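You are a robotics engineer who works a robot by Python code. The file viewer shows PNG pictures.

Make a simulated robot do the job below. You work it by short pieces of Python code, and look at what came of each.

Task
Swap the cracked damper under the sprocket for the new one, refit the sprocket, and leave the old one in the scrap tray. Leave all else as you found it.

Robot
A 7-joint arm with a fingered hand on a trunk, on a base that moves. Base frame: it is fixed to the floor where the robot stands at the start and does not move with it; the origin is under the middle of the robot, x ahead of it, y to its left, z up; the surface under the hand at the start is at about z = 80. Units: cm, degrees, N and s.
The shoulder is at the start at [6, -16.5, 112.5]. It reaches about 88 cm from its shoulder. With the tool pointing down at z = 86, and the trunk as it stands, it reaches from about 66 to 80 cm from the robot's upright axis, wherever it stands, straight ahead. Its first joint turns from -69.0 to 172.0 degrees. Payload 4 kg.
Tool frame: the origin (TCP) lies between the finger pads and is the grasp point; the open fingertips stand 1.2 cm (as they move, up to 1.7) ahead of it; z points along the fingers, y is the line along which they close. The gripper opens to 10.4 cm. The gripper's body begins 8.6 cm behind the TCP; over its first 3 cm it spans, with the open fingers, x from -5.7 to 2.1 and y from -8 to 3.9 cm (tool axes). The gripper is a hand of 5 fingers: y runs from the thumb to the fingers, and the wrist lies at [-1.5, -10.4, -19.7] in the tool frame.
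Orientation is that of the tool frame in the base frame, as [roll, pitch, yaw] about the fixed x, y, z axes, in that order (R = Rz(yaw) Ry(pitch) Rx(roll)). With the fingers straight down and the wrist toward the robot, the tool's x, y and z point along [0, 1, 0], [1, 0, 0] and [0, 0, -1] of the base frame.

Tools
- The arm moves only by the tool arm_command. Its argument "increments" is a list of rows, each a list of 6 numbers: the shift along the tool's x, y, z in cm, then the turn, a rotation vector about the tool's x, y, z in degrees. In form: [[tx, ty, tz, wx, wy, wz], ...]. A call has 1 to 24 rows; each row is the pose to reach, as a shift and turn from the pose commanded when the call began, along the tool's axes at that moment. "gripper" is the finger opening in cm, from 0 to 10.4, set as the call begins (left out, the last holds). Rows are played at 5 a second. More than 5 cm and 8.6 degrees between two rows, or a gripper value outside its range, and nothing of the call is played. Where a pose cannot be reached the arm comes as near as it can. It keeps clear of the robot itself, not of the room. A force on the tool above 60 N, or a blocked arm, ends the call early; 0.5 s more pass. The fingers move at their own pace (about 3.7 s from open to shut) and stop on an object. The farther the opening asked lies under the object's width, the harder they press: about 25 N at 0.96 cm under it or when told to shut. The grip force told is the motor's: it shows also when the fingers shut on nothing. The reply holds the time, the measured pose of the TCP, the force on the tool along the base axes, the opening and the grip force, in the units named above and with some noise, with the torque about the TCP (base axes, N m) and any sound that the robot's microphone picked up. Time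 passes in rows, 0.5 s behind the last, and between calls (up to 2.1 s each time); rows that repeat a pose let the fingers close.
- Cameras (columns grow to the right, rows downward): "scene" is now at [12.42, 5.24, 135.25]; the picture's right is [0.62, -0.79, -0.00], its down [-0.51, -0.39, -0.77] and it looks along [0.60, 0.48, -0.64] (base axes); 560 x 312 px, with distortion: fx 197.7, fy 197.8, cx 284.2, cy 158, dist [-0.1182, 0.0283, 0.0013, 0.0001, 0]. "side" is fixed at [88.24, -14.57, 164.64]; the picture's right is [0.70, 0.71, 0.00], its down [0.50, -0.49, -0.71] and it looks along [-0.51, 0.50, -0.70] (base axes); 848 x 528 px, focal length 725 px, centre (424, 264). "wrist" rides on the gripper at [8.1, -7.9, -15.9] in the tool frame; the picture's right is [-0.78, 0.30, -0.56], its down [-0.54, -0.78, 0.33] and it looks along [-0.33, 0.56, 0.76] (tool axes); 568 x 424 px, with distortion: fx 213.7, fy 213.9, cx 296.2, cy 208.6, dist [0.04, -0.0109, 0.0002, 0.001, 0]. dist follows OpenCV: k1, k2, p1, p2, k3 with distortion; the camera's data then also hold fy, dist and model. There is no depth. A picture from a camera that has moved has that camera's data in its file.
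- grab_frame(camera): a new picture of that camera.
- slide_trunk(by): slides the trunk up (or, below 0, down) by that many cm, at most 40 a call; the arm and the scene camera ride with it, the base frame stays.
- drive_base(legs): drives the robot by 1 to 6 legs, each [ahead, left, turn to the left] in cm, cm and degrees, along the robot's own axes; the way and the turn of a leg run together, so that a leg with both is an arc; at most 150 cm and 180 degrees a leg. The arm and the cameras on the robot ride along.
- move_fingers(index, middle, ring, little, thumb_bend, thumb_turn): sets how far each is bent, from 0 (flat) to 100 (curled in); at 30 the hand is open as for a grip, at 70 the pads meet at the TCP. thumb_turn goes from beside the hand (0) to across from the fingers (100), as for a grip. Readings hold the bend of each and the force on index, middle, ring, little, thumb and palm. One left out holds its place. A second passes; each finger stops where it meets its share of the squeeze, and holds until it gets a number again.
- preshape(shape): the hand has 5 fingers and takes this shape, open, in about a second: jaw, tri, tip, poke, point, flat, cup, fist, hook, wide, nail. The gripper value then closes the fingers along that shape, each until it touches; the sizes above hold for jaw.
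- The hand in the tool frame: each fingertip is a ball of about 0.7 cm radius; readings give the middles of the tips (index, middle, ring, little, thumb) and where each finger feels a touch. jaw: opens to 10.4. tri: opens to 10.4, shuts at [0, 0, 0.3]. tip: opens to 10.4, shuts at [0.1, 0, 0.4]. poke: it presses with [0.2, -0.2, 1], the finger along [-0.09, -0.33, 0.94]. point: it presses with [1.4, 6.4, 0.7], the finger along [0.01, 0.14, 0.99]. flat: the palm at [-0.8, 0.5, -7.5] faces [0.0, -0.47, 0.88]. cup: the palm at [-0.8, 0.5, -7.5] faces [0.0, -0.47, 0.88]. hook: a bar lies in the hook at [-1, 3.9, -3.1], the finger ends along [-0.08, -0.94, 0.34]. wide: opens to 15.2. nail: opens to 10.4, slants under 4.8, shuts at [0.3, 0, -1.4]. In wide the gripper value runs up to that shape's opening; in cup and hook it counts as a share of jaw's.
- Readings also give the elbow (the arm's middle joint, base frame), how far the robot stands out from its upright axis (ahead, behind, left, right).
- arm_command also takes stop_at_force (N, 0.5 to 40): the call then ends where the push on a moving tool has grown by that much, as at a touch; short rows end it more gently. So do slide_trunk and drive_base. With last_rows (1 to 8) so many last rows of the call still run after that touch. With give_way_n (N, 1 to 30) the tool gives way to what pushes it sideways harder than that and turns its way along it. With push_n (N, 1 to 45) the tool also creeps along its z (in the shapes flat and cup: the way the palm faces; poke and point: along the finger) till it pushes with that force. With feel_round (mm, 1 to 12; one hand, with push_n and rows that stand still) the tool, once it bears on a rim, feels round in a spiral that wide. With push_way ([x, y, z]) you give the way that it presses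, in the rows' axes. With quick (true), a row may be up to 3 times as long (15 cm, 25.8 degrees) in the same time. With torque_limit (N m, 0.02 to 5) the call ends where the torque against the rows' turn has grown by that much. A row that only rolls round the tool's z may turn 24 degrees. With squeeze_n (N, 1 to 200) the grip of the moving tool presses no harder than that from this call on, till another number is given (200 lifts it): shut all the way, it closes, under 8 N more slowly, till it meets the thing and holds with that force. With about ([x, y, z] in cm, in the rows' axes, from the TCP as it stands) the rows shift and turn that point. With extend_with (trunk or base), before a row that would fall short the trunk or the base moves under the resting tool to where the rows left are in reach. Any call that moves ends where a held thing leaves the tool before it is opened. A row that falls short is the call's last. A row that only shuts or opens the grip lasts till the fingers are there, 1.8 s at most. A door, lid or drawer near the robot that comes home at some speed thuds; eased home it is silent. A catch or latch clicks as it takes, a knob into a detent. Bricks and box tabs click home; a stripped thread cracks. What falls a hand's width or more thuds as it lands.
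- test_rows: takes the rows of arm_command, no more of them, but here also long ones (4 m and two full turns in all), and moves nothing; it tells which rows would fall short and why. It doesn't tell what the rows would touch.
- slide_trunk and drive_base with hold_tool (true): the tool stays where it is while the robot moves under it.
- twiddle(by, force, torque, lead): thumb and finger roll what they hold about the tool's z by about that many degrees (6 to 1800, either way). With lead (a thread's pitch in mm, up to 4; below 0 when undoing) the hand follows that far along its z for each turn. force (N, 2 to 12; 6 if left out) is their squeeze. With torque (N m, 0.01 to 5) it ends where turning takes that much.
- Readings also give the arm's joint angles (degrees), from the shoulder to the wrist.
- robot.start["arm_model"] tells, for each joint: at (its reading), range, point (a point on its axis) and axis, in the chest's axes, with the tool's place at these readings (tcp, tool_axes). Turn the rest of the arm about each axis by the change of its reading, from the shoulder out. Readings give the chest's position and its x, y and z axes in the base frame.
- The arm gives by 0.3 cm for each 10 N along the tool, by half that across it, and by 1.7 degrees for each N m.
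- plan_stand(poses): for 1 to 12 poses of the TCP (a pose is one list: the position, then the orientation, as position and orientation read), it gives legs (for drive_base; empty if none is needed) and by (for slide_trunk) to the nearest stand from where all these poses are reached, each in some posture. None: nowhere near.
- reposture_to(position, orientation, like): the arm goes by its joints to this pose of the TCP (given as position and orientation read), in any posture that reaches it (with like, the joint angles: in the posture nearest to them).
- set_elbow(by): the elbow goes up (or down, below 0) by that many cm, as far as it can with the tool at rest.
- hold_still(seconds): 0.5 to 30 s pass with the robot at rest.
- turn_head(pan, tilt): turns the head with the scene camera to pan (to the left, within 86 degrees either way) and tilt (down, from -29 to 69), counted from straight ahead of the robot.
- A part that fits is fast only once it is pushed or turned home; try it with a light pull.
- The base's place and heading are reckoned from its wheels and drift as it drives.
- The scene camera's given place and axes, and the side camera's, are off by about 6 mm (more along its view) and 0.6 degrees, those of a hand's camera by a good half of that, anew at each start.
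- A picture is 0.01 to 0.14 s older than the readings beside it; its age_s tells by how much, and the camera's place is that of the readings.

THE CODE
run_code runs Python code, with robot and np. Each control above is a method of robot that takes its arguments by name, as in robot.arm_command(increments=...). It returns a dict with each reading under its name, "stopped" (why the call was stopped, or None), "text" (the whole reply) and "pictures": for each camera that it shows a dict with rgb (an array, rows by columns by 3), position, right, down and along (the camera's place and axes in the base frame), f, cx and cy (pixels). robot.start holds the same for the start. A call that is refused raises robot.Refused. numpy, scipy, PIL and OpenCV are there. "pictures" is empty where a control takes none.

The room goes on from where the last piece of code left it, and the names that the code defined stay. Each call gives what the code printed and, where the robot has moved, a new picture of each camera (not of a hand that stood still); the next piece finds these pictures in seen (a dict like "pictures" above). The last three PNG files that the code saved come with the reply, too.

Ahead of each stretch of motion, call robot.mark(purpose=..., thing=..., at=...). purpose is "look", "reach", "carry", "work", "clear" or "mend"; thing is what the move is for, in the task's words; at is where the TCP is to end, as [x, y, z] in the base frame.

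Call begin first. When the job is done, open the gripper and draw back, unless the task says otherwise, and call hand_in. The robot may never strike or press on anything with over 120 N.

Request:
begin()

```text
The code runs in /workdir/runs/start0.
time: 0.0
position: [53.14, -8.96, 109.36]
orientation: [-180.0, 0.0, 90.1]
ft_force: [0.5, 0.6, 0.0]
ft_torque: [-0.02, 0.02, -0.01]
finger_gap: 10.37
finger_force: 0.0
shape: jaw
bend: [30.0, 30.0, 30.0, 30.0, 30.0, 97.0]
finger forces: [0.0, 0.0, 0.1, 0.1, 0.0, 0.0]
fingertips: [[0.56, 5.83, 0.31], [-1.07, 5.85, 0.42], [-2.87, 5.95, -0.01], [-4.31, 5.7, -1.99], [-0.02, -5.94, 0.29]]
joint angles: [81.8, 34.0, -48.0, 111.3, 58.4, -112.1, 56.9]
elbow: [35.01, -34.3, 109.7]
trunk travel left (down, up): [-62.0, 29.0]
robot x, y, heading: [0.32, 0.14, 0.1]
stands out: [60.8, 24.0, 24.0, 42.3]
chest position: [0.39, -0.25, 112.54]
chest axes: [[1.0, 0.0, -0.0027], [0.0, 1.0, 0.0022], [0.0027, -0.0022, 1.0]]
head pan, tilt: [38.1, 39.8]
at 0 s; pictures: scene, wrist, side
```

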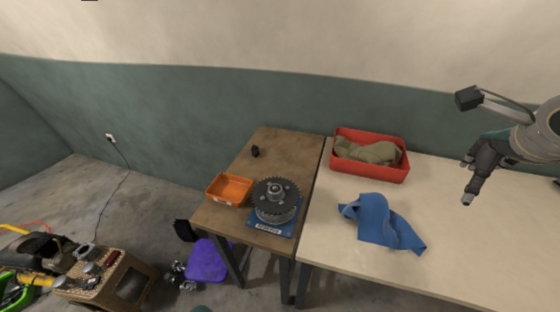

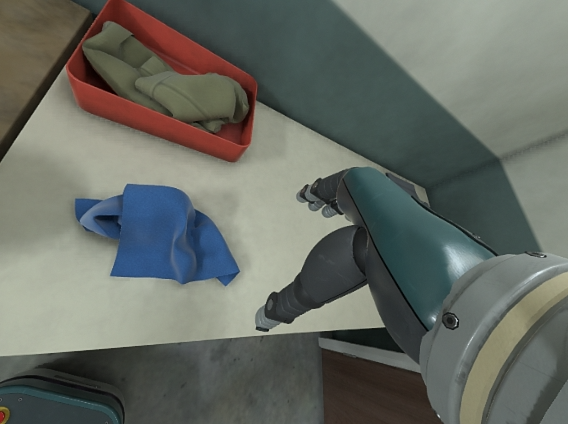

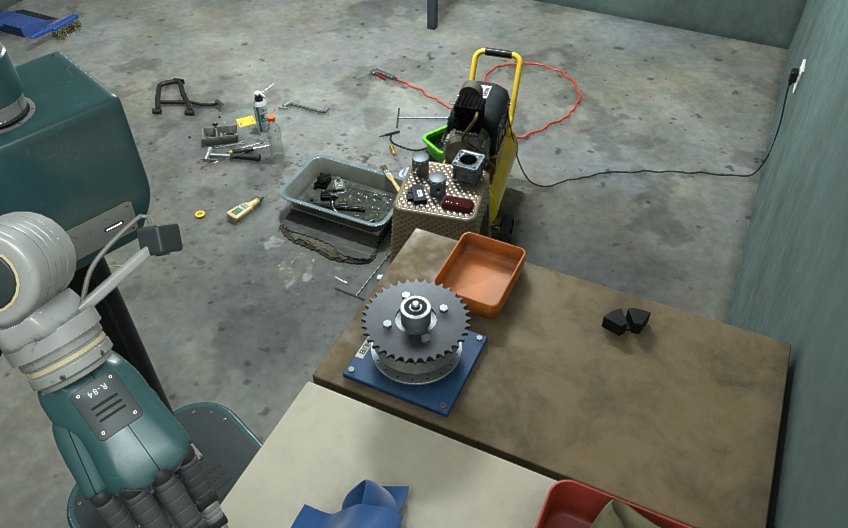

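```python
from PIL import Image
import cv2, json
print(robot.start.keys())
for k,v in robot.start.items():
    if k!='pictures': print(k,v)
P=robot.start['pictures']
for c in P:
    print(c,{k:v for k,v in P[c].items() if k!='rgb'})
def crop(p,box,s,name):
    im=Image.fromarray(p['rgb'] if isinstance(p,dict) else p).crop(box)
    im=im.resize((int(im.width*s),int(im.height*s)),Image.BICUBIC); im.save(name)
crop(P['side'],(320,210,560,430),5,'a.png')
crop(P['side'],(580,285,680,355),10,'b.png')
crop(P['scene'],(180,115,340,265),7,'c.png')
```

```text
dict_keys(['stopped', 'text', 'time', 'position', 'orientation', 'ft_force', 'ft_torque', 'finger_gap', 'finger_force', 'shape', 'bend', 'finger forces', 'fingertips', 'joint angles', 'elbow', 'trunk travel left (down, up)', 'robot x, y, heading', 'stands out', 'chest position', 'chest axes', 'head pan, tilt', 'pictures', 'arm_model'])
stopped None
text time: 0.0
position: [53.14, -8.96, 109.36]
orientation: [-180.0, 0.0, 90.1]
ft_force: [0.5, 0.6, 0.0]
ft_torque: [-0.02, 0.02, -0.01]
finger_gap: 10.37
finger_force: 0.0
shape: jaw
bend: [30.0, 30.0, 30.0, 30.0, 30.0, 97.0]
finger forces: [0.0, 0.0, 0.1, 0.1, 0.0, 0.0]
fingertips: [[0.56, 5.83, 0.31], [-1.07, 5.85, 0.42], [-2.87, 5.95, -0.01], [-4.31, 5.7, -1.99], [-0.02, -5.94, 0.29]]
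joint angles: [81.8, 34.0, -48.0, 111.3, 58.4, -112.1, 56.9]
elbow: [35.01, -34.3, 109.7]
trunk travel left (down, up): [-62.0, 29.0]
robot x, y, heading: [0.32, 0.14, 0.1]
stands out: [60.8, 24.0, 24.0, 42.3]
chest position: [0.39, -0.25, 112.54]
chest axes: [[1.0, 0.0, -0.0027], [0.0, 1.0, 0.0022], [0.0027, -0.0022, 1.0]]
head pan, tilt: [38.1, 39.8]
time 0.0
position [53.14, -8.96, 109.36]
orientation [-180.0, 0.0, 90.1]
ft_force [0.5, 0.6, 0.0]
ft_torque [-0.02, 0.02, -0.01]
finger_gap 10.37
finger_force 0.0
shape jaw
bend [30.0, 30.0, 30.0, 30.0, 30.0, 97.0]
finger forces [0.0, 0.0, 0.1, 0.1, 0.0, 0.0]
fingertips [[0.56, 5.83, 0.31], [-1.07, 5.85, 0.42], [-2.87, 5.95, -0.01], [-4.31, 5.7, -1.99], [-0.02, -5.94, 0.29]]
joint angles [81.8, 34.0, -48.0, 111.3, 58.4, -112.1, 56.9]
elbow [35.01, -34.3, 109.7]
trunk travel left (down, up) [-62.0, 29.0]
robot x, y, heading [0.32, 0.14, 0.1]
stands out [60.8, 24.0, 24.0, 42.3]
chest position [0.39, -0.25, 112.54]
chest axes [[1.0, 0.0, -0.0027], [0.0, 1.0, 0.0022], [0.0027, -0.0022, 1.0]]
head pan, tilt [38.1, 39.8]
arm_model {'at': [81.79, 34.05, -48.03, 111.29, 58.4, -112.15, 56.95], 'range': [[-66.0, 170.0], [-23.0, 147.0], [-147.0, 147.0], [2.0, 144.0], [-164.0, 164.0], [-115.0, 115.0], [-172.0, 172.0]], 'point': [[5.69, -9.25, 0.03], [5.69, -16.25, 0.04], [14.06, -21.97, -1.13], [34.6, -34.07, -2.66], [38.27, -26.69, 3.74], [42.04, -9.75, 16.87], [45.37, -9.76, 12.49]], 'axis': [[0.0, -1.0, 0.0022], [-0.14, -0.0022, -0.9901], [0.8204, -0.5602, -0.1148], [-0.2667, -0.5524, 0.7898], [0.1733, 0.7786, 0.6031], [0.6677, -0.543, 0.5092], [0.6052, -0.0023, -0.7961]], 'slides': [False, False, False, False, False, False, False], 'tcp': [52.57, -8.31, -2.82], 'tool_axes': [[-0.0008, 1.0, -0.0035], [1.0, 0.0008, 0.0042], [0.0042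, -0.0035, -1.0]]}
scene {'position': array([ 12.42,   5.24, 135.25]), 'right': array([ 0.6176, -0.7865, -0.0034]), 'down': array([-0.506 , -0.394 , -0.7673]), 'along': array([ 0.6021,  0.4756, -0.6413]), 'f': 197.7, 'cx': 284.2, 'cy': 158.0, 'fy': 197.8, 'dist': array([-1.182e-01,  2.830e-02,  1.300e-03,  1.000e-04,  0.000e+00]), 'model': 'radial', 'age_s': 0.1}
wrist {'position': array([ 45.35,  -0.62, 125.41]), 'right': array([ 0.2992, -0.7757,  0.5556]), 'down': array([-0.7764, -0.5365, -0.3309]), 'along': array([ 0.5547, -0.3323, -0.7628]), 'f': 213.7, 'cx': 296.2, 'cy': 208.6, 'fy': 213.9, 'dist': array([ 0.04  , -0.0109,  0.0002,  0.001 ,  0.    ]), 'model': 'radial', 'age_s': 0.077}
side {'position': array([ 88.24, -14.57, 164.64]), 'right': array([0.702 , 0.7122, 0.    ]), 'down': array([ 0.5007, -0.4936, -0.7111]), 'along': array([-0.5064,  0.4992, -0.7031]), 'f': 725.3, 'cx': 424.0, 'cy': 264.0, 'age_s': 0.076}
at 0 s; pictures: a.png, b.png, c.png
```

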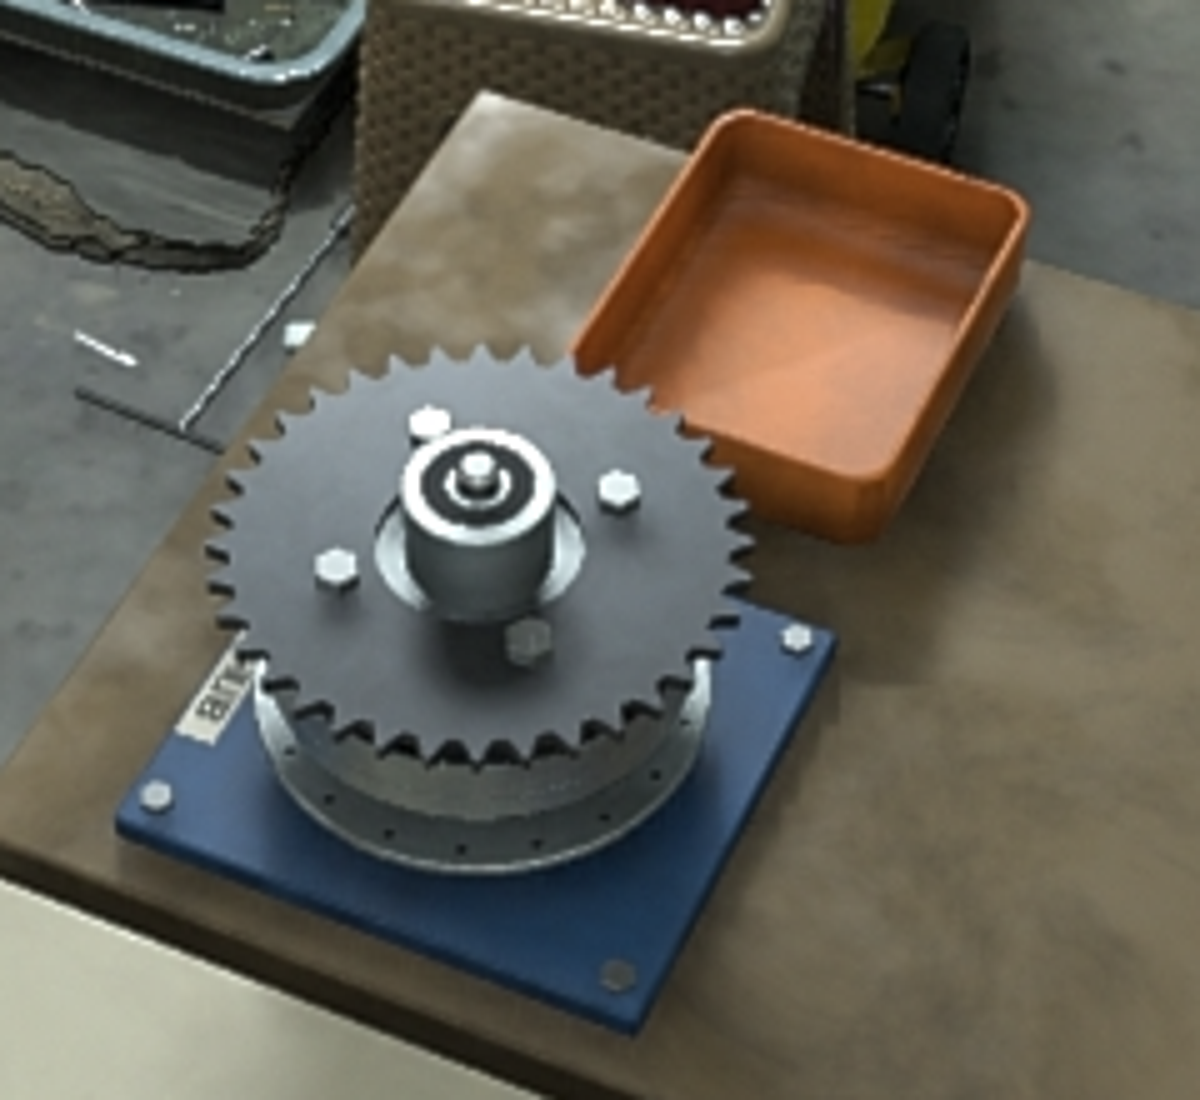

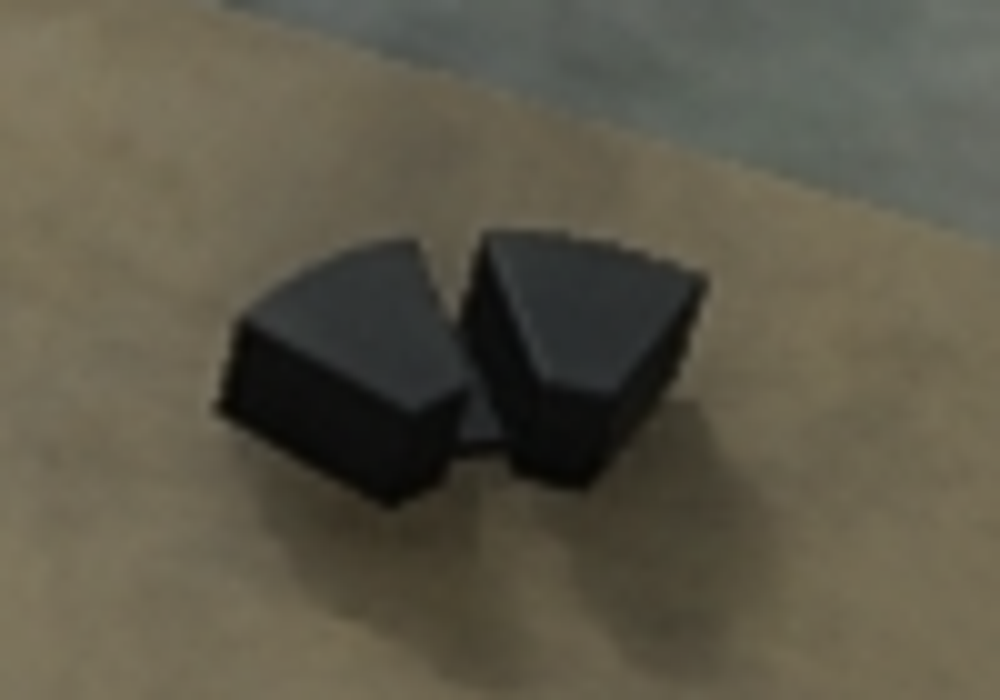

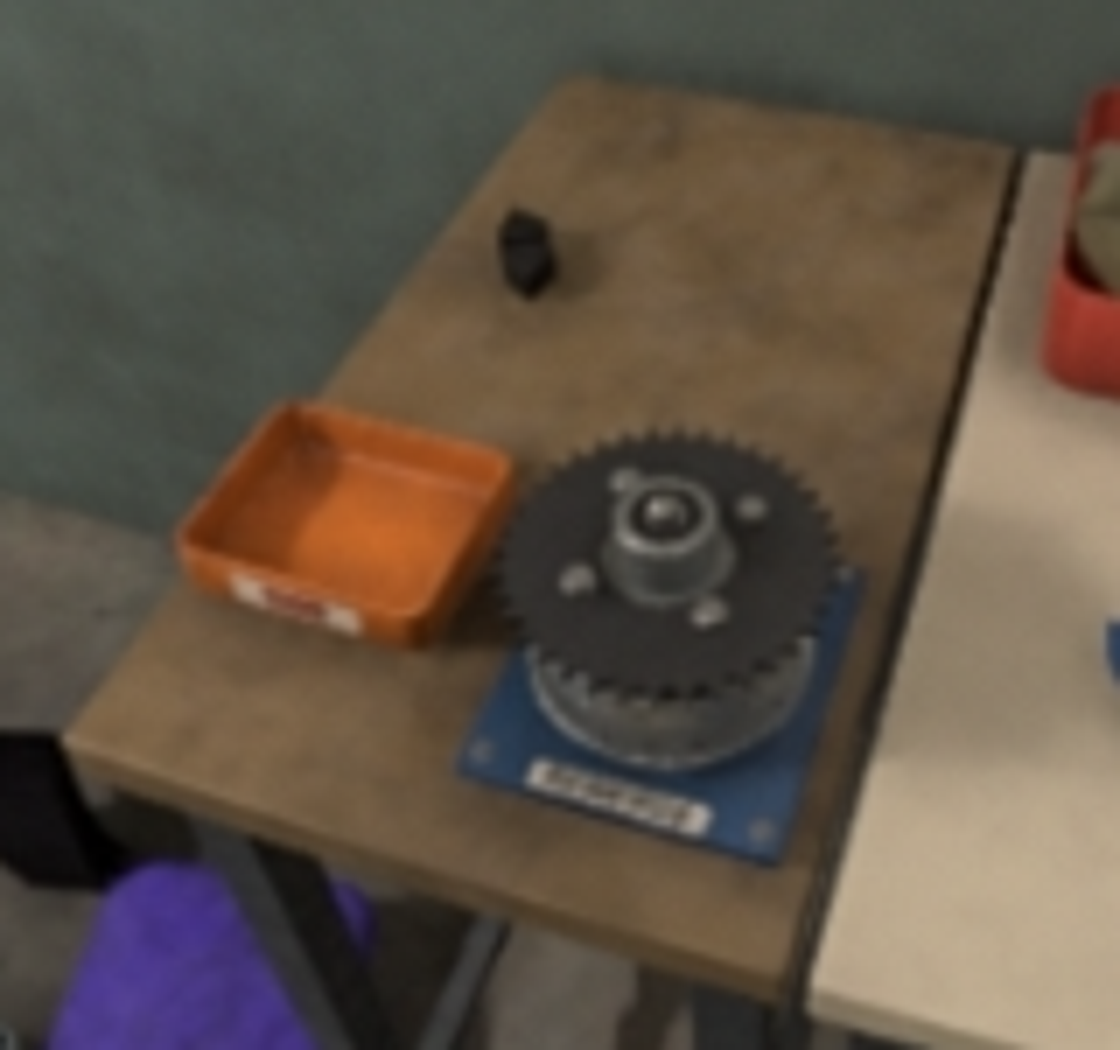

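```python
from scipy.spatial.transform import Rotation as Rot
def ray(p,u,v):
    K=np.array([[p['f'],0,p['cx']],[0,p.get('fy',p['f']),p['cy']],[0,0,1.]])
    d=np.array(p.get('dist',np.zeros(5)),float)
    xy=cv2.undistortPointsIter(np.array([[[u,v]]],float),K,d,None,None,(cv2.TERM_CRITERIA_COUNT|cv2.TERM_CRITERIA_EPS,100,1e-9))[0,0]
    r=xy[0]*np.array(p['right'])+xy[1]*np.array(p['down'])+np.array(p['along'])
    return np.array(p['position'],float), r/np.linalg.norm(r)
def onz(p,u,v,z):
    o,r=ray(p,u,v); return o+r*(z-o[2])/r[2]
def proj(p,X):
    X=np.atleast_2d(np.array(X,float))-np.array(p['position'])
    Xc=np.stack([X@np.array(p['right']),X@np.array(p['down']),X@np.array(p['along'])],1)
    K=np.array([[p['f'],0,p['cx']],[0,p.get('fy',p['f']),p['cy']],[0,0,1.]])
    d=np.array(p.get('dist',np.zeros(5)),float)
    return cv2.projectPoints(Xc,np.zeros(3),np.zeros(3),K,d)[0][:,0]
def tri(*obs):
    A=np.zeros((3,3));b=np.zeros(3);rs=[]
    for p,u,v in obs:
        o,r=ray(p,u,v);M=np.eye(3)-np.outer(r,r);A+=M;b+=M@o;rs.append((o,M))
    X=np.linalg.solve(A,b)
    return X.round(2),[round(float(np.linalg.norm(M@(X-o))),2) for o,M in rs]
S=P['side'];C=P['scene']
sa=lambda x,y:(S,320+x/5-.5,210+y/5-.5)
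sb=lambda x,y:(S,580+x/10-.5,285+y/10-.5)
sc=lambda x,y:(C,180+x/7-.5,115+y/7-.5)
print('axle top',tri(sa(478,466),sc(664,508)))
print('bolts',tri(sa(336,566),sc(708,610)),tri(sa(618,489),sc(625,482)),tri(sa(430,421),sc(577,578)),tri(sa(528,637),sc(751,506)))
print('plate bolt',tri(sa(156,795),sc(763,829)),tri(sa(617,973),sc(846,573)))
print('table corner',tri(sa(482,92),sc(65,738)), tri((S,313,375),sc(778,980)), tri((S,790,345),sc(1015,150)))
print('damper',tri(sb(470,330),sc(526,240)))
for n,q in dict(tl=(740,110),tr=(1030,200),br=(880,485),bl=(570,355)).items(): print(n,onz(*sa(*q),84))
print(tri(sa(740,110),sc(180,540)),tri(sa(1028,200),sc(290,402)),tri(sa(875,482),sc(512,455)))
```

```text
axle top (array([40.56, 30.94, 92.4 ]), [0.22, 0.22])
bolts (array([38.95, 27.25, 90.09]), [0.35, 0.35]) (array([42.26, 34.7 , 89.95]), [0.28, 0.28]) (array([36.89, 32.61, 90.14]), [0.25, 0.25]) (array([44.39, 29.21, 90.16]), [0.39, 0.39])
plate bolt (array([36.32, 22.36, 81.91]), [0.33, 0.33]) (array([49.67, 27.4 , 81.91]), [0.35, 0.35])
table corner (array([20.27, 50.6 , 80.61]), [0.2, 0.2]) (array([32.24, 18.52, 80.02]), [0.28, 0.28]) (array([78.96, 41.71, 96.26]), [9.87, 9.87])
damper (array([58.46, 57.72, 82.76]), [0.44, 0.44])
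tl [29.76554797 53.1908569  84.        ]
tr [39.28941387 56.68782075 84.        ]
br [44.07907231 43.95123971 84.        ]
bl [33.77406272 41.18352243 84.        ]
(array([29.75, 53.3 , 84.07]), [0.12, 0.12]) (array([39.28, 56.68, 84.17]), [0.14, 0.14]) (array([43.88, 44.2 , 84.19]), [0.33, 0.33])
at 0 s; pictures: none, as the robot has not moved
```

```python
def avg(cam,n=8):
    fr=[robot.grab_frame(camera=cam) for i in range(n)]
    ps=[f['pictures'][cam] for f in fr]
    p=dict(ps[-1]); p['rgb']=np.mean([q['rgb'].astype(float) for q in ps],0).round().astype(np.uint8)
    p['rgbf']=np.mean([q['rgb'].astype(float) for q in ps],0)
    for k in ('position','right','down','along'): p[k]=np.mean([q[k] for q in ps],0)
    return p
S0=avg('side',6)
crop(S0,(340,265,500,425),7,'a.png')
crop(S0,(0,0,848,528),2,'b.png')
crop(P['scene'],(0,0,560,312),3,'c.png')
for yaw in (90,110,130,150):
    r=robot.plan_stand(poses=[[40.6,31,91,180,0,yaw],[40.6,31,100,180,0,yaw],[58.5,57.7,82,180,0,yaw],[36.7,48.7,84,180,0,yaw],[62,39,85,180,0,yaw]])
    print(yaw,r['text'])
```

```text
90 legs: [[0.0, 30.0, 0.0], [0.0, 0.0, 15.0]]
by: 0.0
110 legs: [[0.0, 30.0, 0.0], [0.0, 0.0, 15.0]]
by: -10.0
130 legs: [[0.0, 30.0, 0.0], [0.0, 0.0, 15.0]]
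by: 0.0
150 legs: [[0.0, 30.0, 0.0], [0.0, 0.0, 15.0]]
by: 0.0
at 0 s; pictures: scene, wrist, side, a.png, b.png, c.png
```

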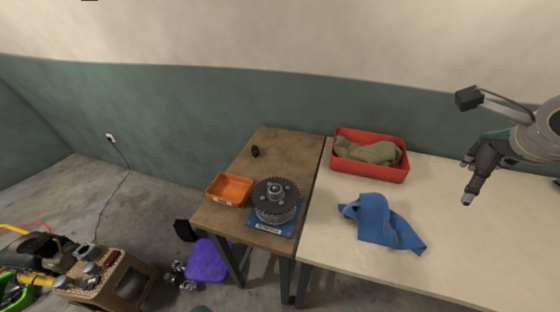

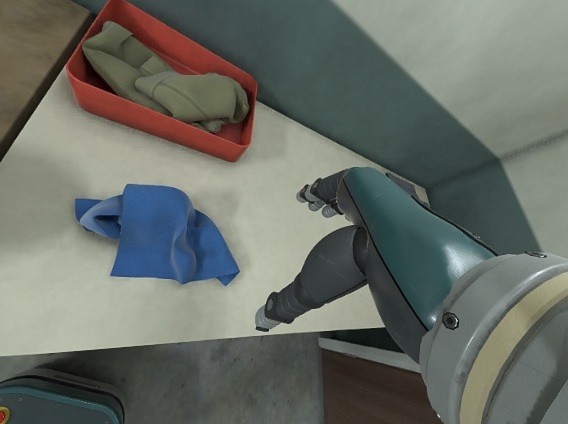

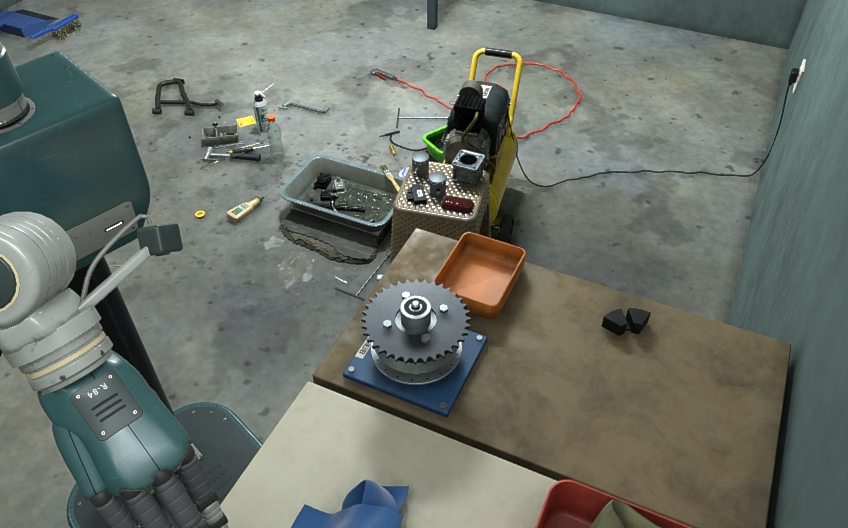

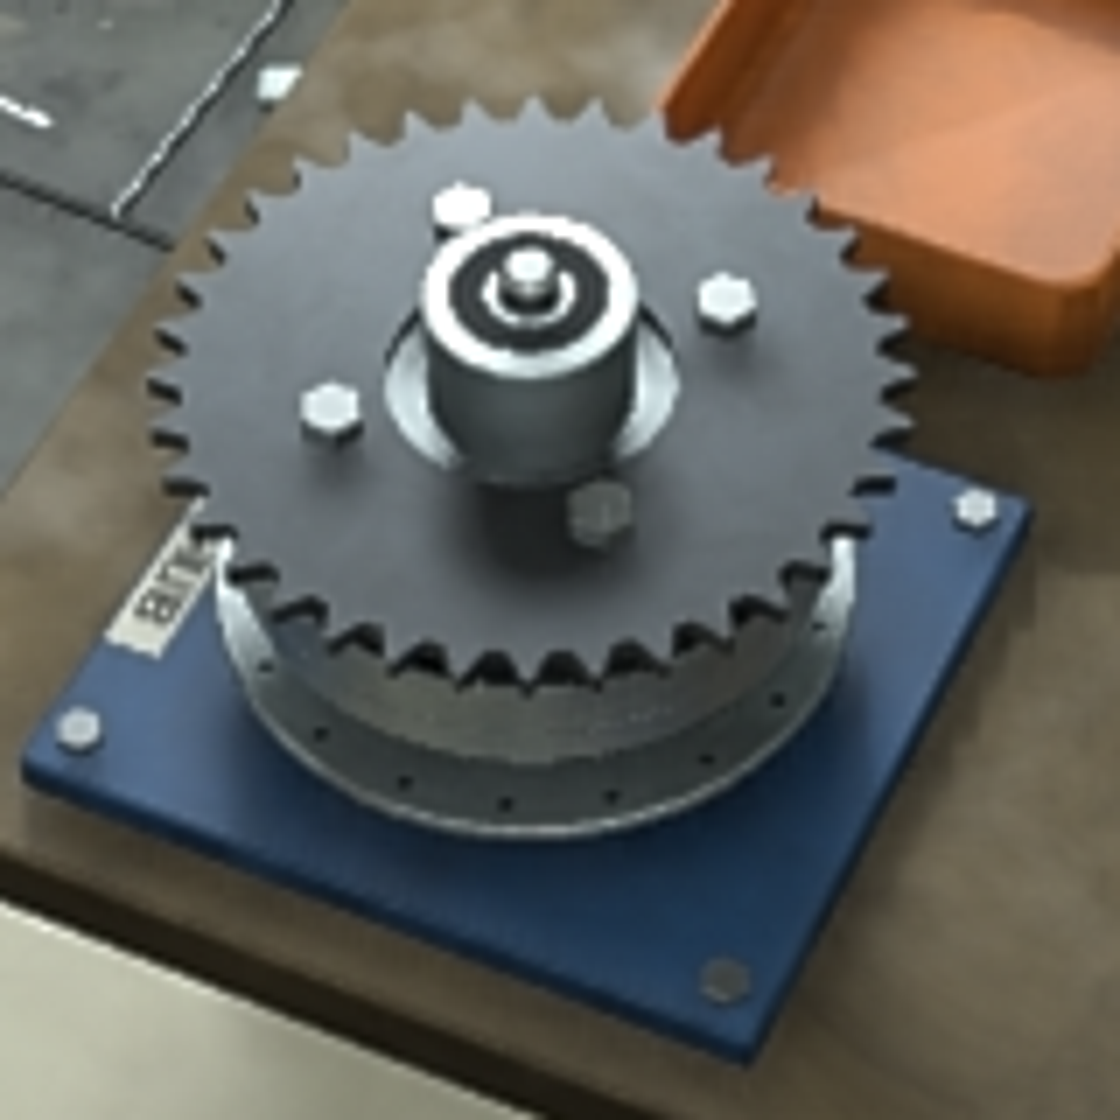

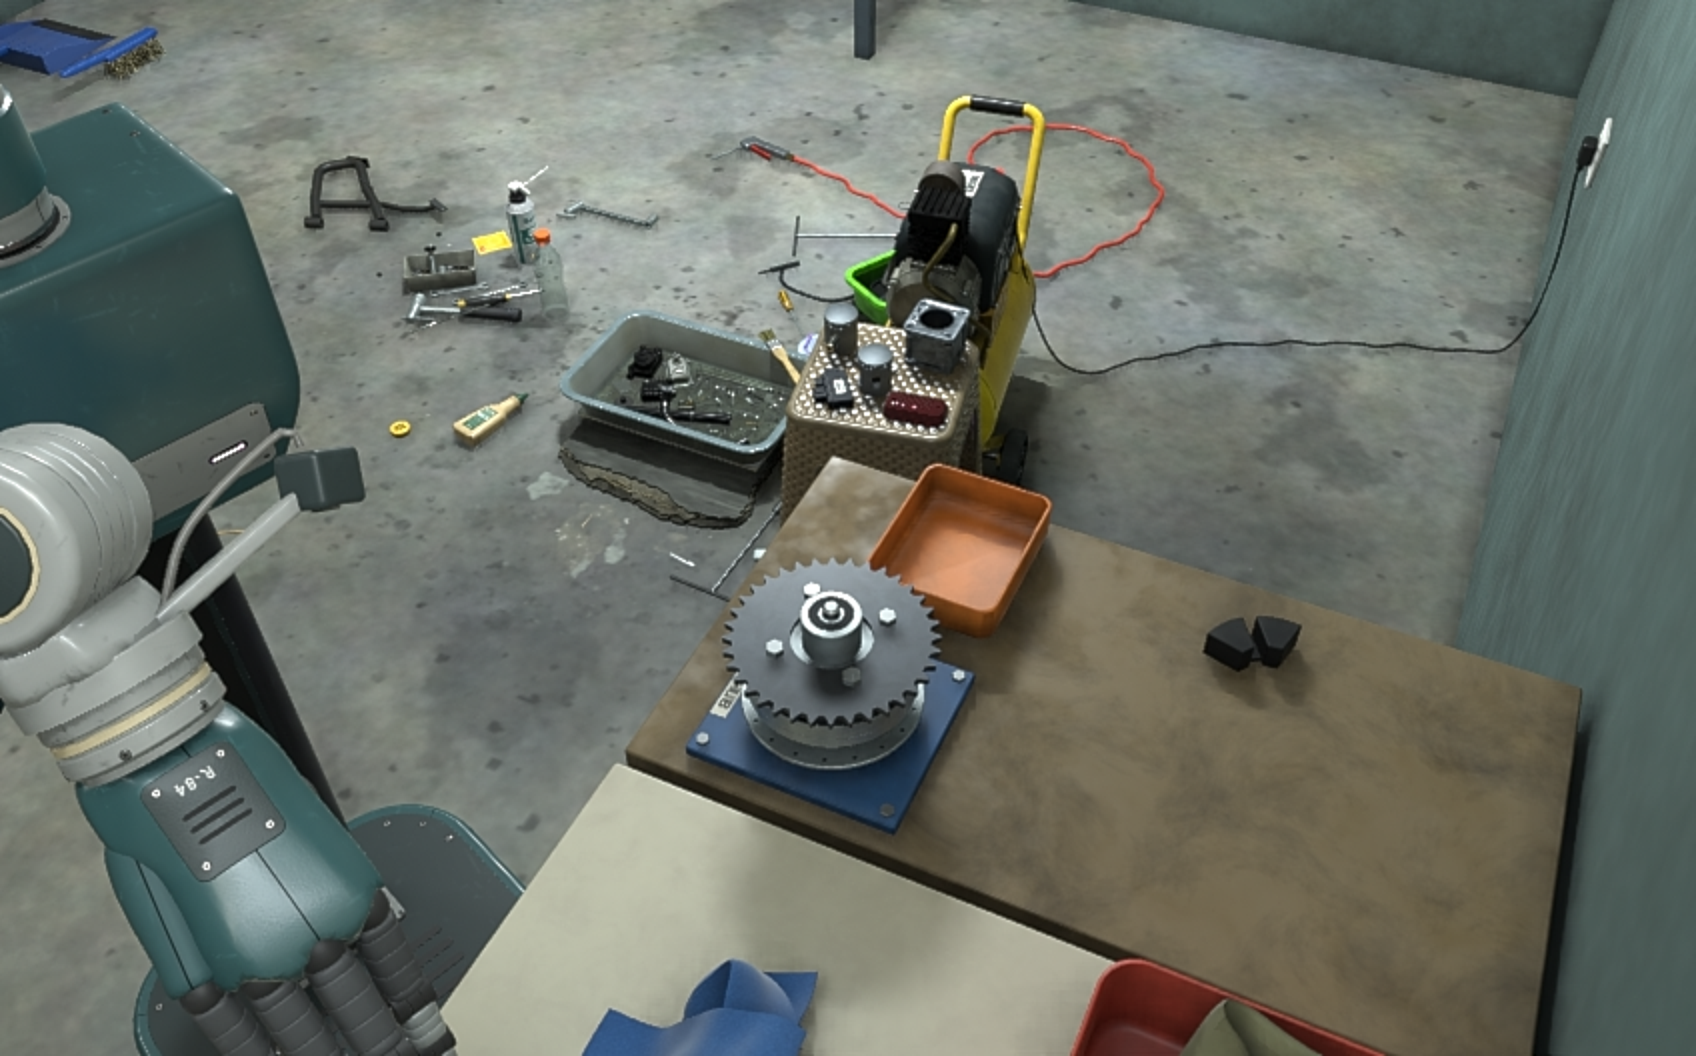

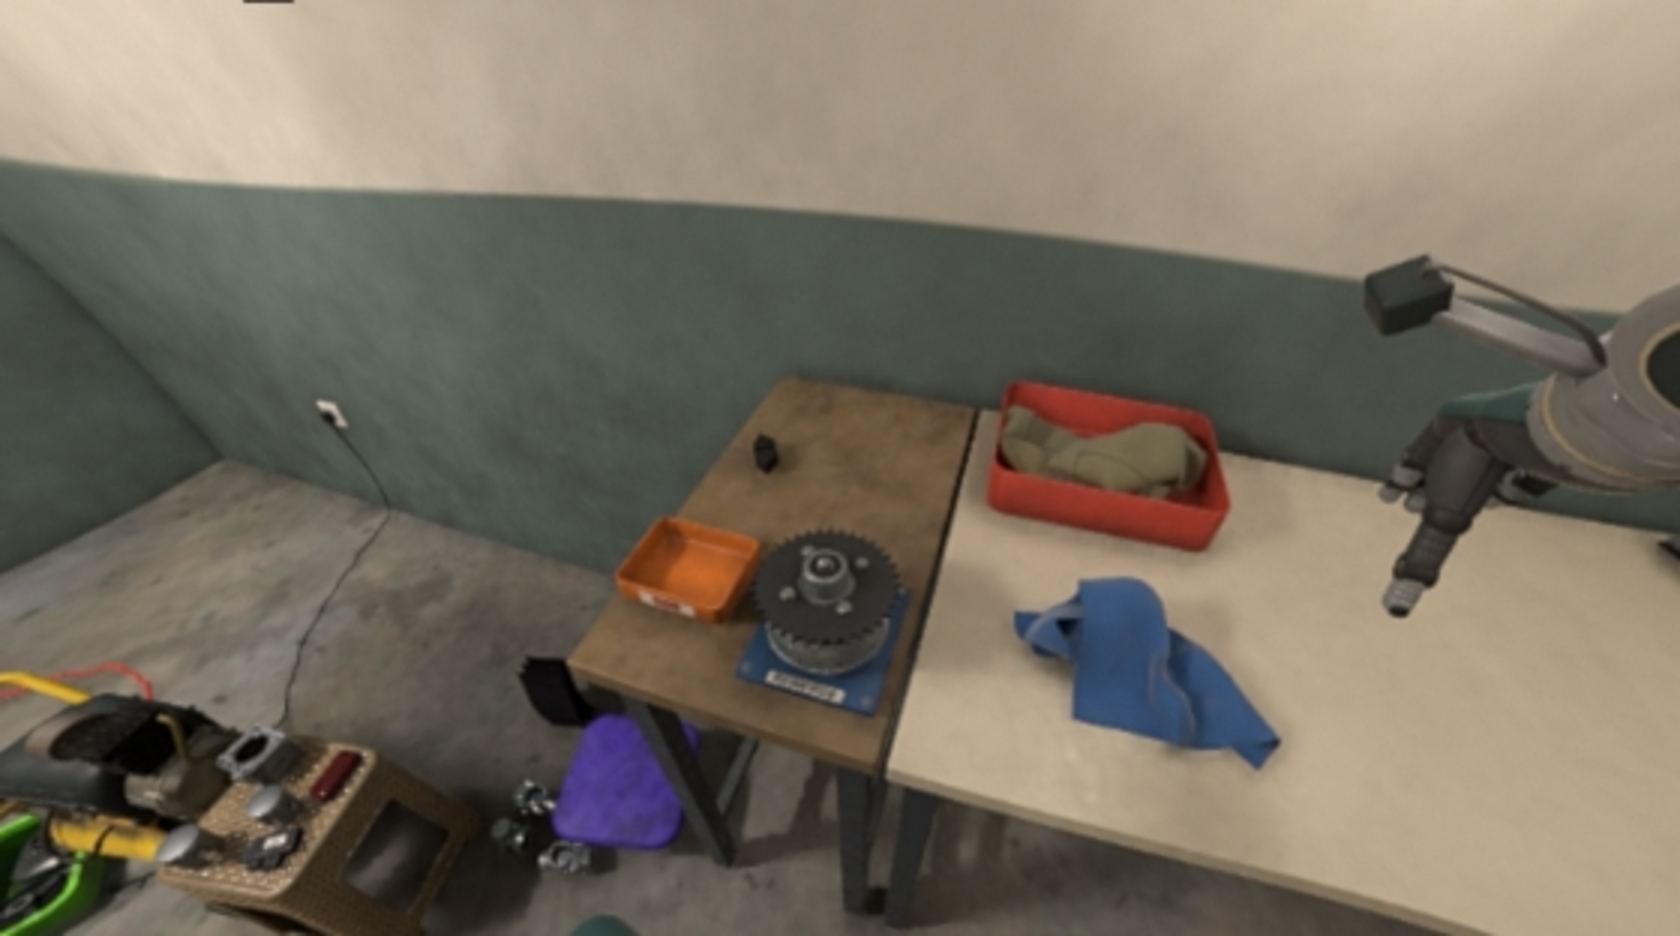

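```python
def ortho(p,z,x0,x1,y0,y1,s,name=None,grid=10,gamma=1.0):
    # picture up = +x, left = +y
    xs=np.arange(x1,x0,-1/s); ys=np.arange(y1,y0,-1/s)
    XX,YY=np.meshgrid(xs,ys,indexing='ij')
    X=np.stack([XX.ravel(),YY.ravel(),np.full(XX.size,z)],1)
    D=X-np.array(p['position'])
    a=D@np.array(p['right']);b=D@np.array(p['down']);c=D@np.array(p['along'])
    x=a/c;y=b/c;r2=x*x+y*y
    k1,k2,p1,p2,k3=p.get('dist',np.zeros(5))
    f=1+k1*r2+k2*r2*r2
    u=p['f']*(x*f+2*p1*x*y+p2*(r2+2*x*x))+p['cx']; v=p.get('fy',p['f'])*(y*f+p1*(r2+2*y*y)+2*p2*x*y)+p['cy']
    bad=(c<=0)|(r2>4.5); u[bad]=-10
    im=cv2.remap(p['rgb'],u.reshape(XX.shape).astype(np.float32),v.reshape(XX.shape).astype(np.float32),cv2.INTER_CUBIC)
    if gamma!=1: im=(255*(im/255.)**gamma).astype(np.uint8)
    if grid:
        ov=im.copy()
        for gx in np.arange(np.ceil(x0/grid)*grid,x1,grid):
            r=int(round((x1-gx)*s)); cv2.line(ov,(0,r),(im.shape[1],r),(255,255,0),1)
        for gy in np.arange(np.ceil(y0/grid)*grid,y1,grid):
            c_=int(round((y1-gy)*s)); cv2.line(ov,(c_,0),(c_,im.shape[0]),(255,255,0),1)
        im=cv2.addWeighted(im,.7,ov,.3,0)
        for gx in np.arange(np.ceil(x0/grid)*grid,x1,grid):
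            cv2.putText(im,'%g'%gx,(2,int((x1-gx)*s)-2),0,.4,(255,255,0),1)
        for gy in np.arange(np.ceil(y0/grid)*grid,y1,grid):
            cv2.putText(im,'%g'%gy,(int((y1-gy)*s)+2,12),0,.4,(255,255,0),1)
    if name: Image.fromarray(im).save(name)
    return im
a=ortho(S0,0,-70,70,-40,130,5); b=ortho(C,0,-70,70,-40,130,5)
Image.fromarray(np.hstack([a,b])).save('a.png')
a=ortho(S0,80,15,85,10,75,12,grid=5); b=ortho(C,80,15,85,10,75,12,grid=5)
Image.fromarray(np.hstack([a,b])).save('b.png')
ortho(S0,82.8,52,65,51,64,60,'c.png',grid=1,gamma=.6)

AM=robot.start['arm_model']
q0=np.array(AM['at']);rng=np.array(AM['range']);pts=np.array(AM['point']);axs=np.array(AM['axis']);axs/=np.linalg.norm(axs,axis=1)[:,None]
T0=np.eye(4);T0[:3,:3]=np.array(AM['tool_axes']).T;T0[:3,3]=AM['tcp']
def fk(q,full=False):
    T=np.eye(4);PP=[];AA=[]
    for i in range(7):
        PP.append(T[:3,:3]@pts[i]+T[:3,3]);AA.append(T[:3,:3]@axs[i])
        R=cv2.Rodrigues(axs[i]*np.radians(q[i]-q0[i]))[0]
        M=np.eye(4);M[:3,:3]=R;M[:3,3]=pts[i]-R@pts[i];T=T@M
    T=T@T0
    return (T,np.array(PP),np.array(AA)) if full else T
def ik(Tt,q,margin=4,it=80):
    q=np.array(q,float)
    lo=rng[:,0]+margin;hi=rng[:,1]-margin
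    q=np.clip(q,lo,hi)
    for k in range(it):
        T,PP,AA=fk(q,True)
        e=np.r_[Tt[:3,3]-T[:3,3],20*Rot.from_matrix(Tt[:3,:3]@T[:3,:3].T).as_rotvec()]
        if np.linalg.norm(e)<.05: return q,True
        J=np.vstack([np.cross(AA,T[:3,3]-PP).T,20*AA.T])
        n=np.linalg.norm(e)
        if n>8:e*=8/n
        act=np.ones(7)
        for _ in range(3):
            Ja=J*act
            dq=np.degrees(Ja.T@np.linalg.solve(Ja@Ja.T+1.0*np.eye(6),e))
            bl=((q<=lo+1e-6)&(dq<0))|((q>=hi-1e-6)&(dq>0))
            if not bl.any():break
            act[bl]=0
        q=np.clip(q+dq,lo,hi)
    return q,False
def pose(p,rpy):
    T=np.eye(4);T[:3,:3]=Rot.from_euler('xyz',rpy,degrees=True).as_matrix();T[:3,3]=p;return T
def chestT(x,y,h,z): return pose([x,y,z],[0,0,h])
def yawrange(ch,p):
    Ci=np.linalg.inv(ch); out=[]
    for y0 in (120,150,90,180):
        q,ok=ik(Ci@pose(p,[180,0,y0]),q0)
        if ok:break
    if not ok: return None
    for s in (-10,10):
        y=y0;qq=q
        while abs(y-y0)<200:
            q2,ok=ik(Ci@pose(p,[180,0,y+s]),qq,it=40)
            if not ok:break
            y+=s;qq=q2
        out.append(y)
    return out
for st in [(0,0,0),(0,0,30),(-8,25,20),(-12,32,20),(-8,25,35),(-14,40,20)]:
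    for z in (112.5,125,138):
        ch=chestT(*st,z)
        print(st,z,[yawrange(ch,p) for p in ([40.6,31,87],[40.6,31,100],[58.5,57.7,82],[58.5,57.7,94],[36.7,48.7,85],[60,39,86])])
```

```text
(0, 0, 0) 112.5 [[100, 230], [100, 230], None, None, None, None]
(0, 0, 0) 125 [[100, 220], [100, 230], None, None, None, None]
(0, 0, 0) 138 [[110, 200], [100, 220], None, None, None, None]
(0, 0, 30) 112.5 [[10, 320], [0, 320], None, None, [100, 240], [60, 190]]
(0, 0, 30) 125 [[30, 320], [10, 320], None, None, [110, 220], [80, 180]]
(0, 0, 30) 138 [[20, 270], [30, 320], None, None, [130, 190], None]
(-8, 25, 20) 112.5 [[20, 320], [-10, 320], [80, 160], [80, 170], [10, 320], [10, 200]]
(-8, 25, 20) 125 [[20, 320], [20, 320], [110, 130], [80, 160], [10, 320], [30, 190]]
(-8, 25, 20) 138 [[-10, 320], [20, 320], None, None, [10, 250], [60, 160]]
(-12, 32, 20) 112.5 [[10, 320], [-10, 310], [70, 160], [60, 170], [20, 320], [10, 190]]
(-12, 32, 20) 125 [[0, 320], [10, 320], [90, 140], [70, 160], [10, 320], [30, 170]]
(-12, 32, 20) 138 [[-80, 300], [0, 320], None, [100, 130], [-20, 260], [60, 140]]
(-8, 25, 35) 112.5 [[30, 320], [10, 320], [50, 190], [50, 190], [20, 320], [-10, 230]]
(-8, 25, 35) 125 [[20, 320], [30, 320], [70, 170], [50, 190], [30, 320], [0, 210]]
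(-8, 25, 35) 138 [[10, 320], [20, 320], None, [80, 170], [-30, 320], [30, 180]]
(-14, 40, 20) 112.5 [[0, 310], [-20, 300], [50, 170], [40, 170], [20, 320], [0, 180]]
(-14, 40, 20) 125 [[-10, 310], [0, 310], [70, 150], [50, 170], [10, 320], [20, 170]]
(-14, 40, 20) 138 [[-30, 290], [-10, 310], None, [70, 150], [-50, 300], [50, 140]]
at 0 s; pictures: a.png, b.png, c.png
```

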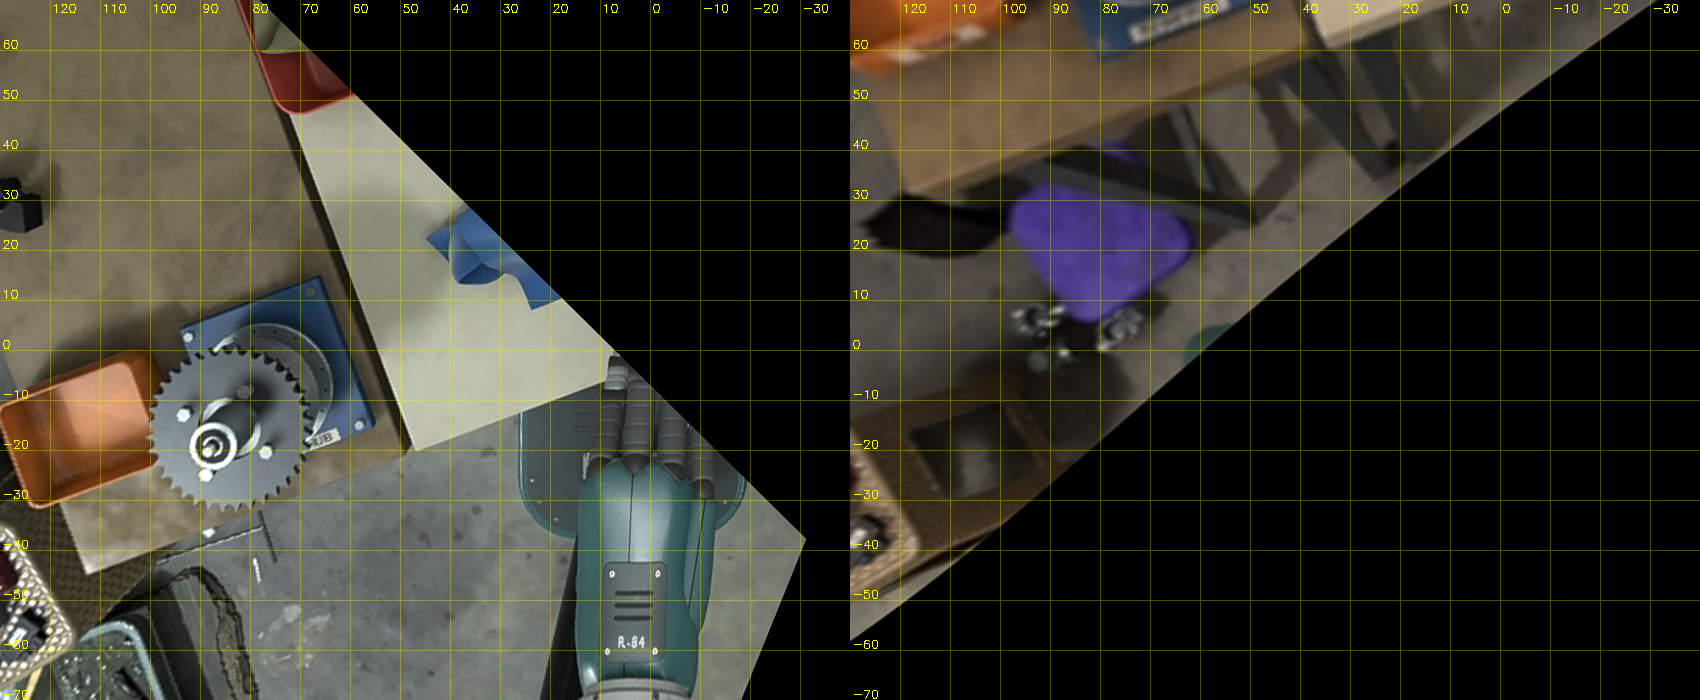

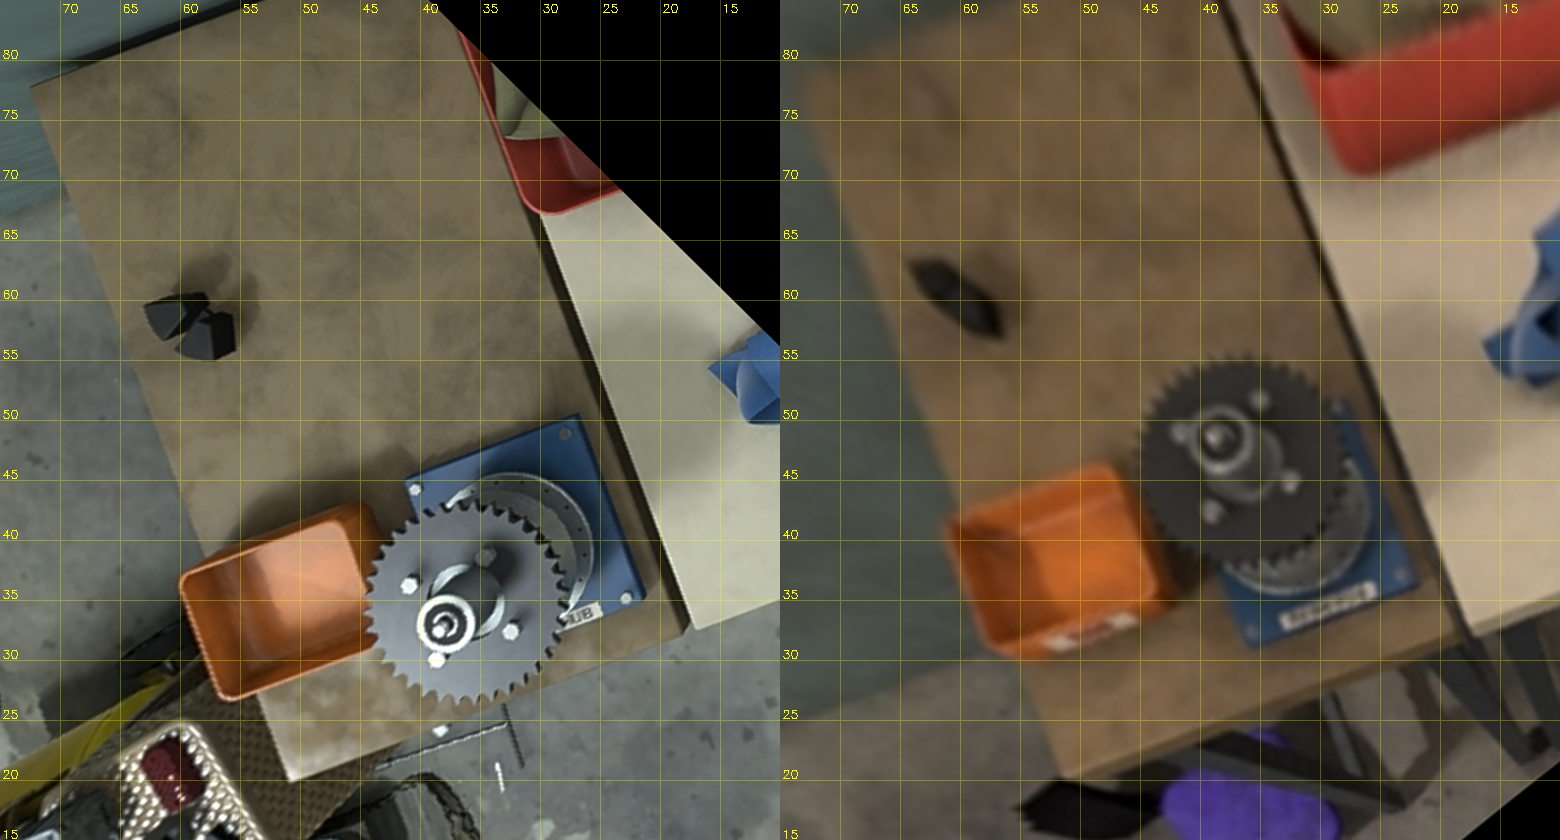

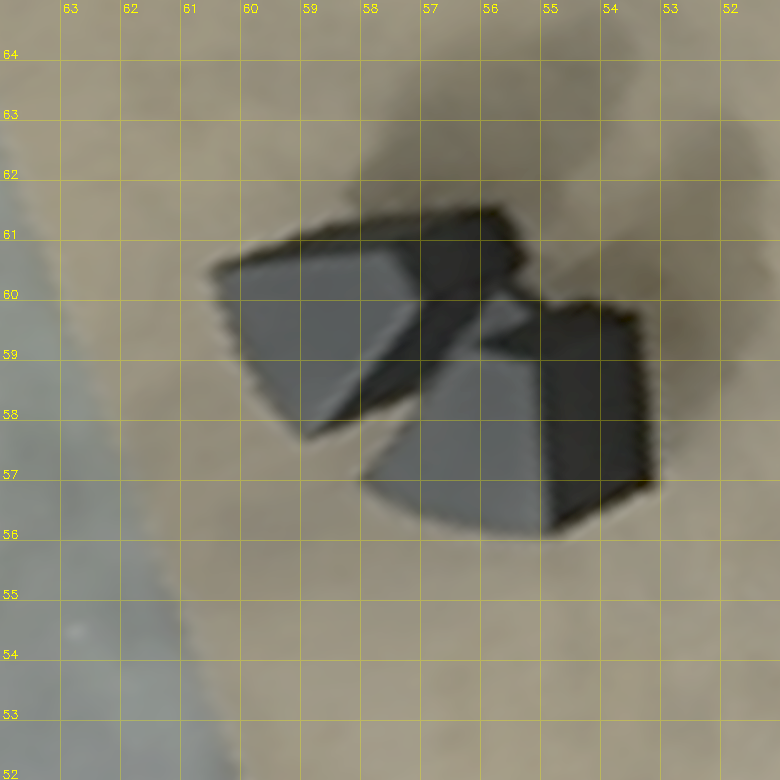

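```python
def clear(st,p):
    d=Rot.from_euler('z',-st[2],degrees=True).as_matrix()[:2,:2]@(np.array(p)-st[:2])
    e=np.maximum(np.abs(d)-17,0); return round(float(np.linalg.norm(e)-7),1)
obst=[(25,48),(34,23),(2,71),(18,60),(8,70),(-40,74),(-12,86)]
for st in [(-6,36,20),(-6,34,35),(-4,30,40),(-6,34,50),(-4,28,55),(0,22,50),(0,18,65)]:
    print(st,[clear(st,o) for o in obst])
    for z in (112.5,):
        ch=chestT(*st,z)
        print('   ',z,[yawrange(ch,p) for p in ([40.6,31,87],[40.6,31,100],[58.5,57.7,82],[58.5,57.7,94],[36.7,48.7,85],[60,39,86])])
```

```text
(-6, 36, 20) [9.2, 11.4, 6.4, 6.8, 5.8, 23.4, 25.0]
    112.5 [[20, 320], [0, 320], [30, 200], [20, 210], [40, 320], [-30, 230]]
(-6, 34, 35) [9.4, 10.7, 6.9, 10.6, 8.8, 28.3, 23.1]
    112.5 [[140, 340], [130, 330], [10, 220], [0, 230], [40, 320], [-30, 280]]
(-4, 30, 40) [9.8, 7.9, 10.5, 12.1, 11.9, 32.8, 26.6]
    112.5 [[150, 350], [150, 340], [10, 230], [10, 240], [50, 320], [-20, 300]]
(-6, 34, 50) [6.7, 13.7, 9.5, 11.3, 12.6, 27.8, 21.3]
    112.5 [[150, 340], [140, 330], [-20, 250], [-10, 250], [150, 350], [-20, 300]]
(-4, 28, 55) [9.0, 10.0, 14.8, 14.8, 17.3, 31.9, 27.5]
    112.5 [[160, 360], [160, 350], [-10, 250], [0, 260], [150, 350], [-10, 310]]
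(0, 22, 50) [12.0, 3.1, 18.4, 16.7, 19.1, 40.1, 34.3]
    112.5 [[180, 370], [180, 360], [10, 240], [10, 250], [60, 320], [0, 320]]
(0, 18, 65) [13.8, 4.9, 25.1, 21.7, 26.5, 39.1, 38.6]
    112.5 [None, [180, 310], [10, 250], [10, 250], [60, 320], [0, 320]]
at 0 s; pictures: none, as the robot has not moved
```

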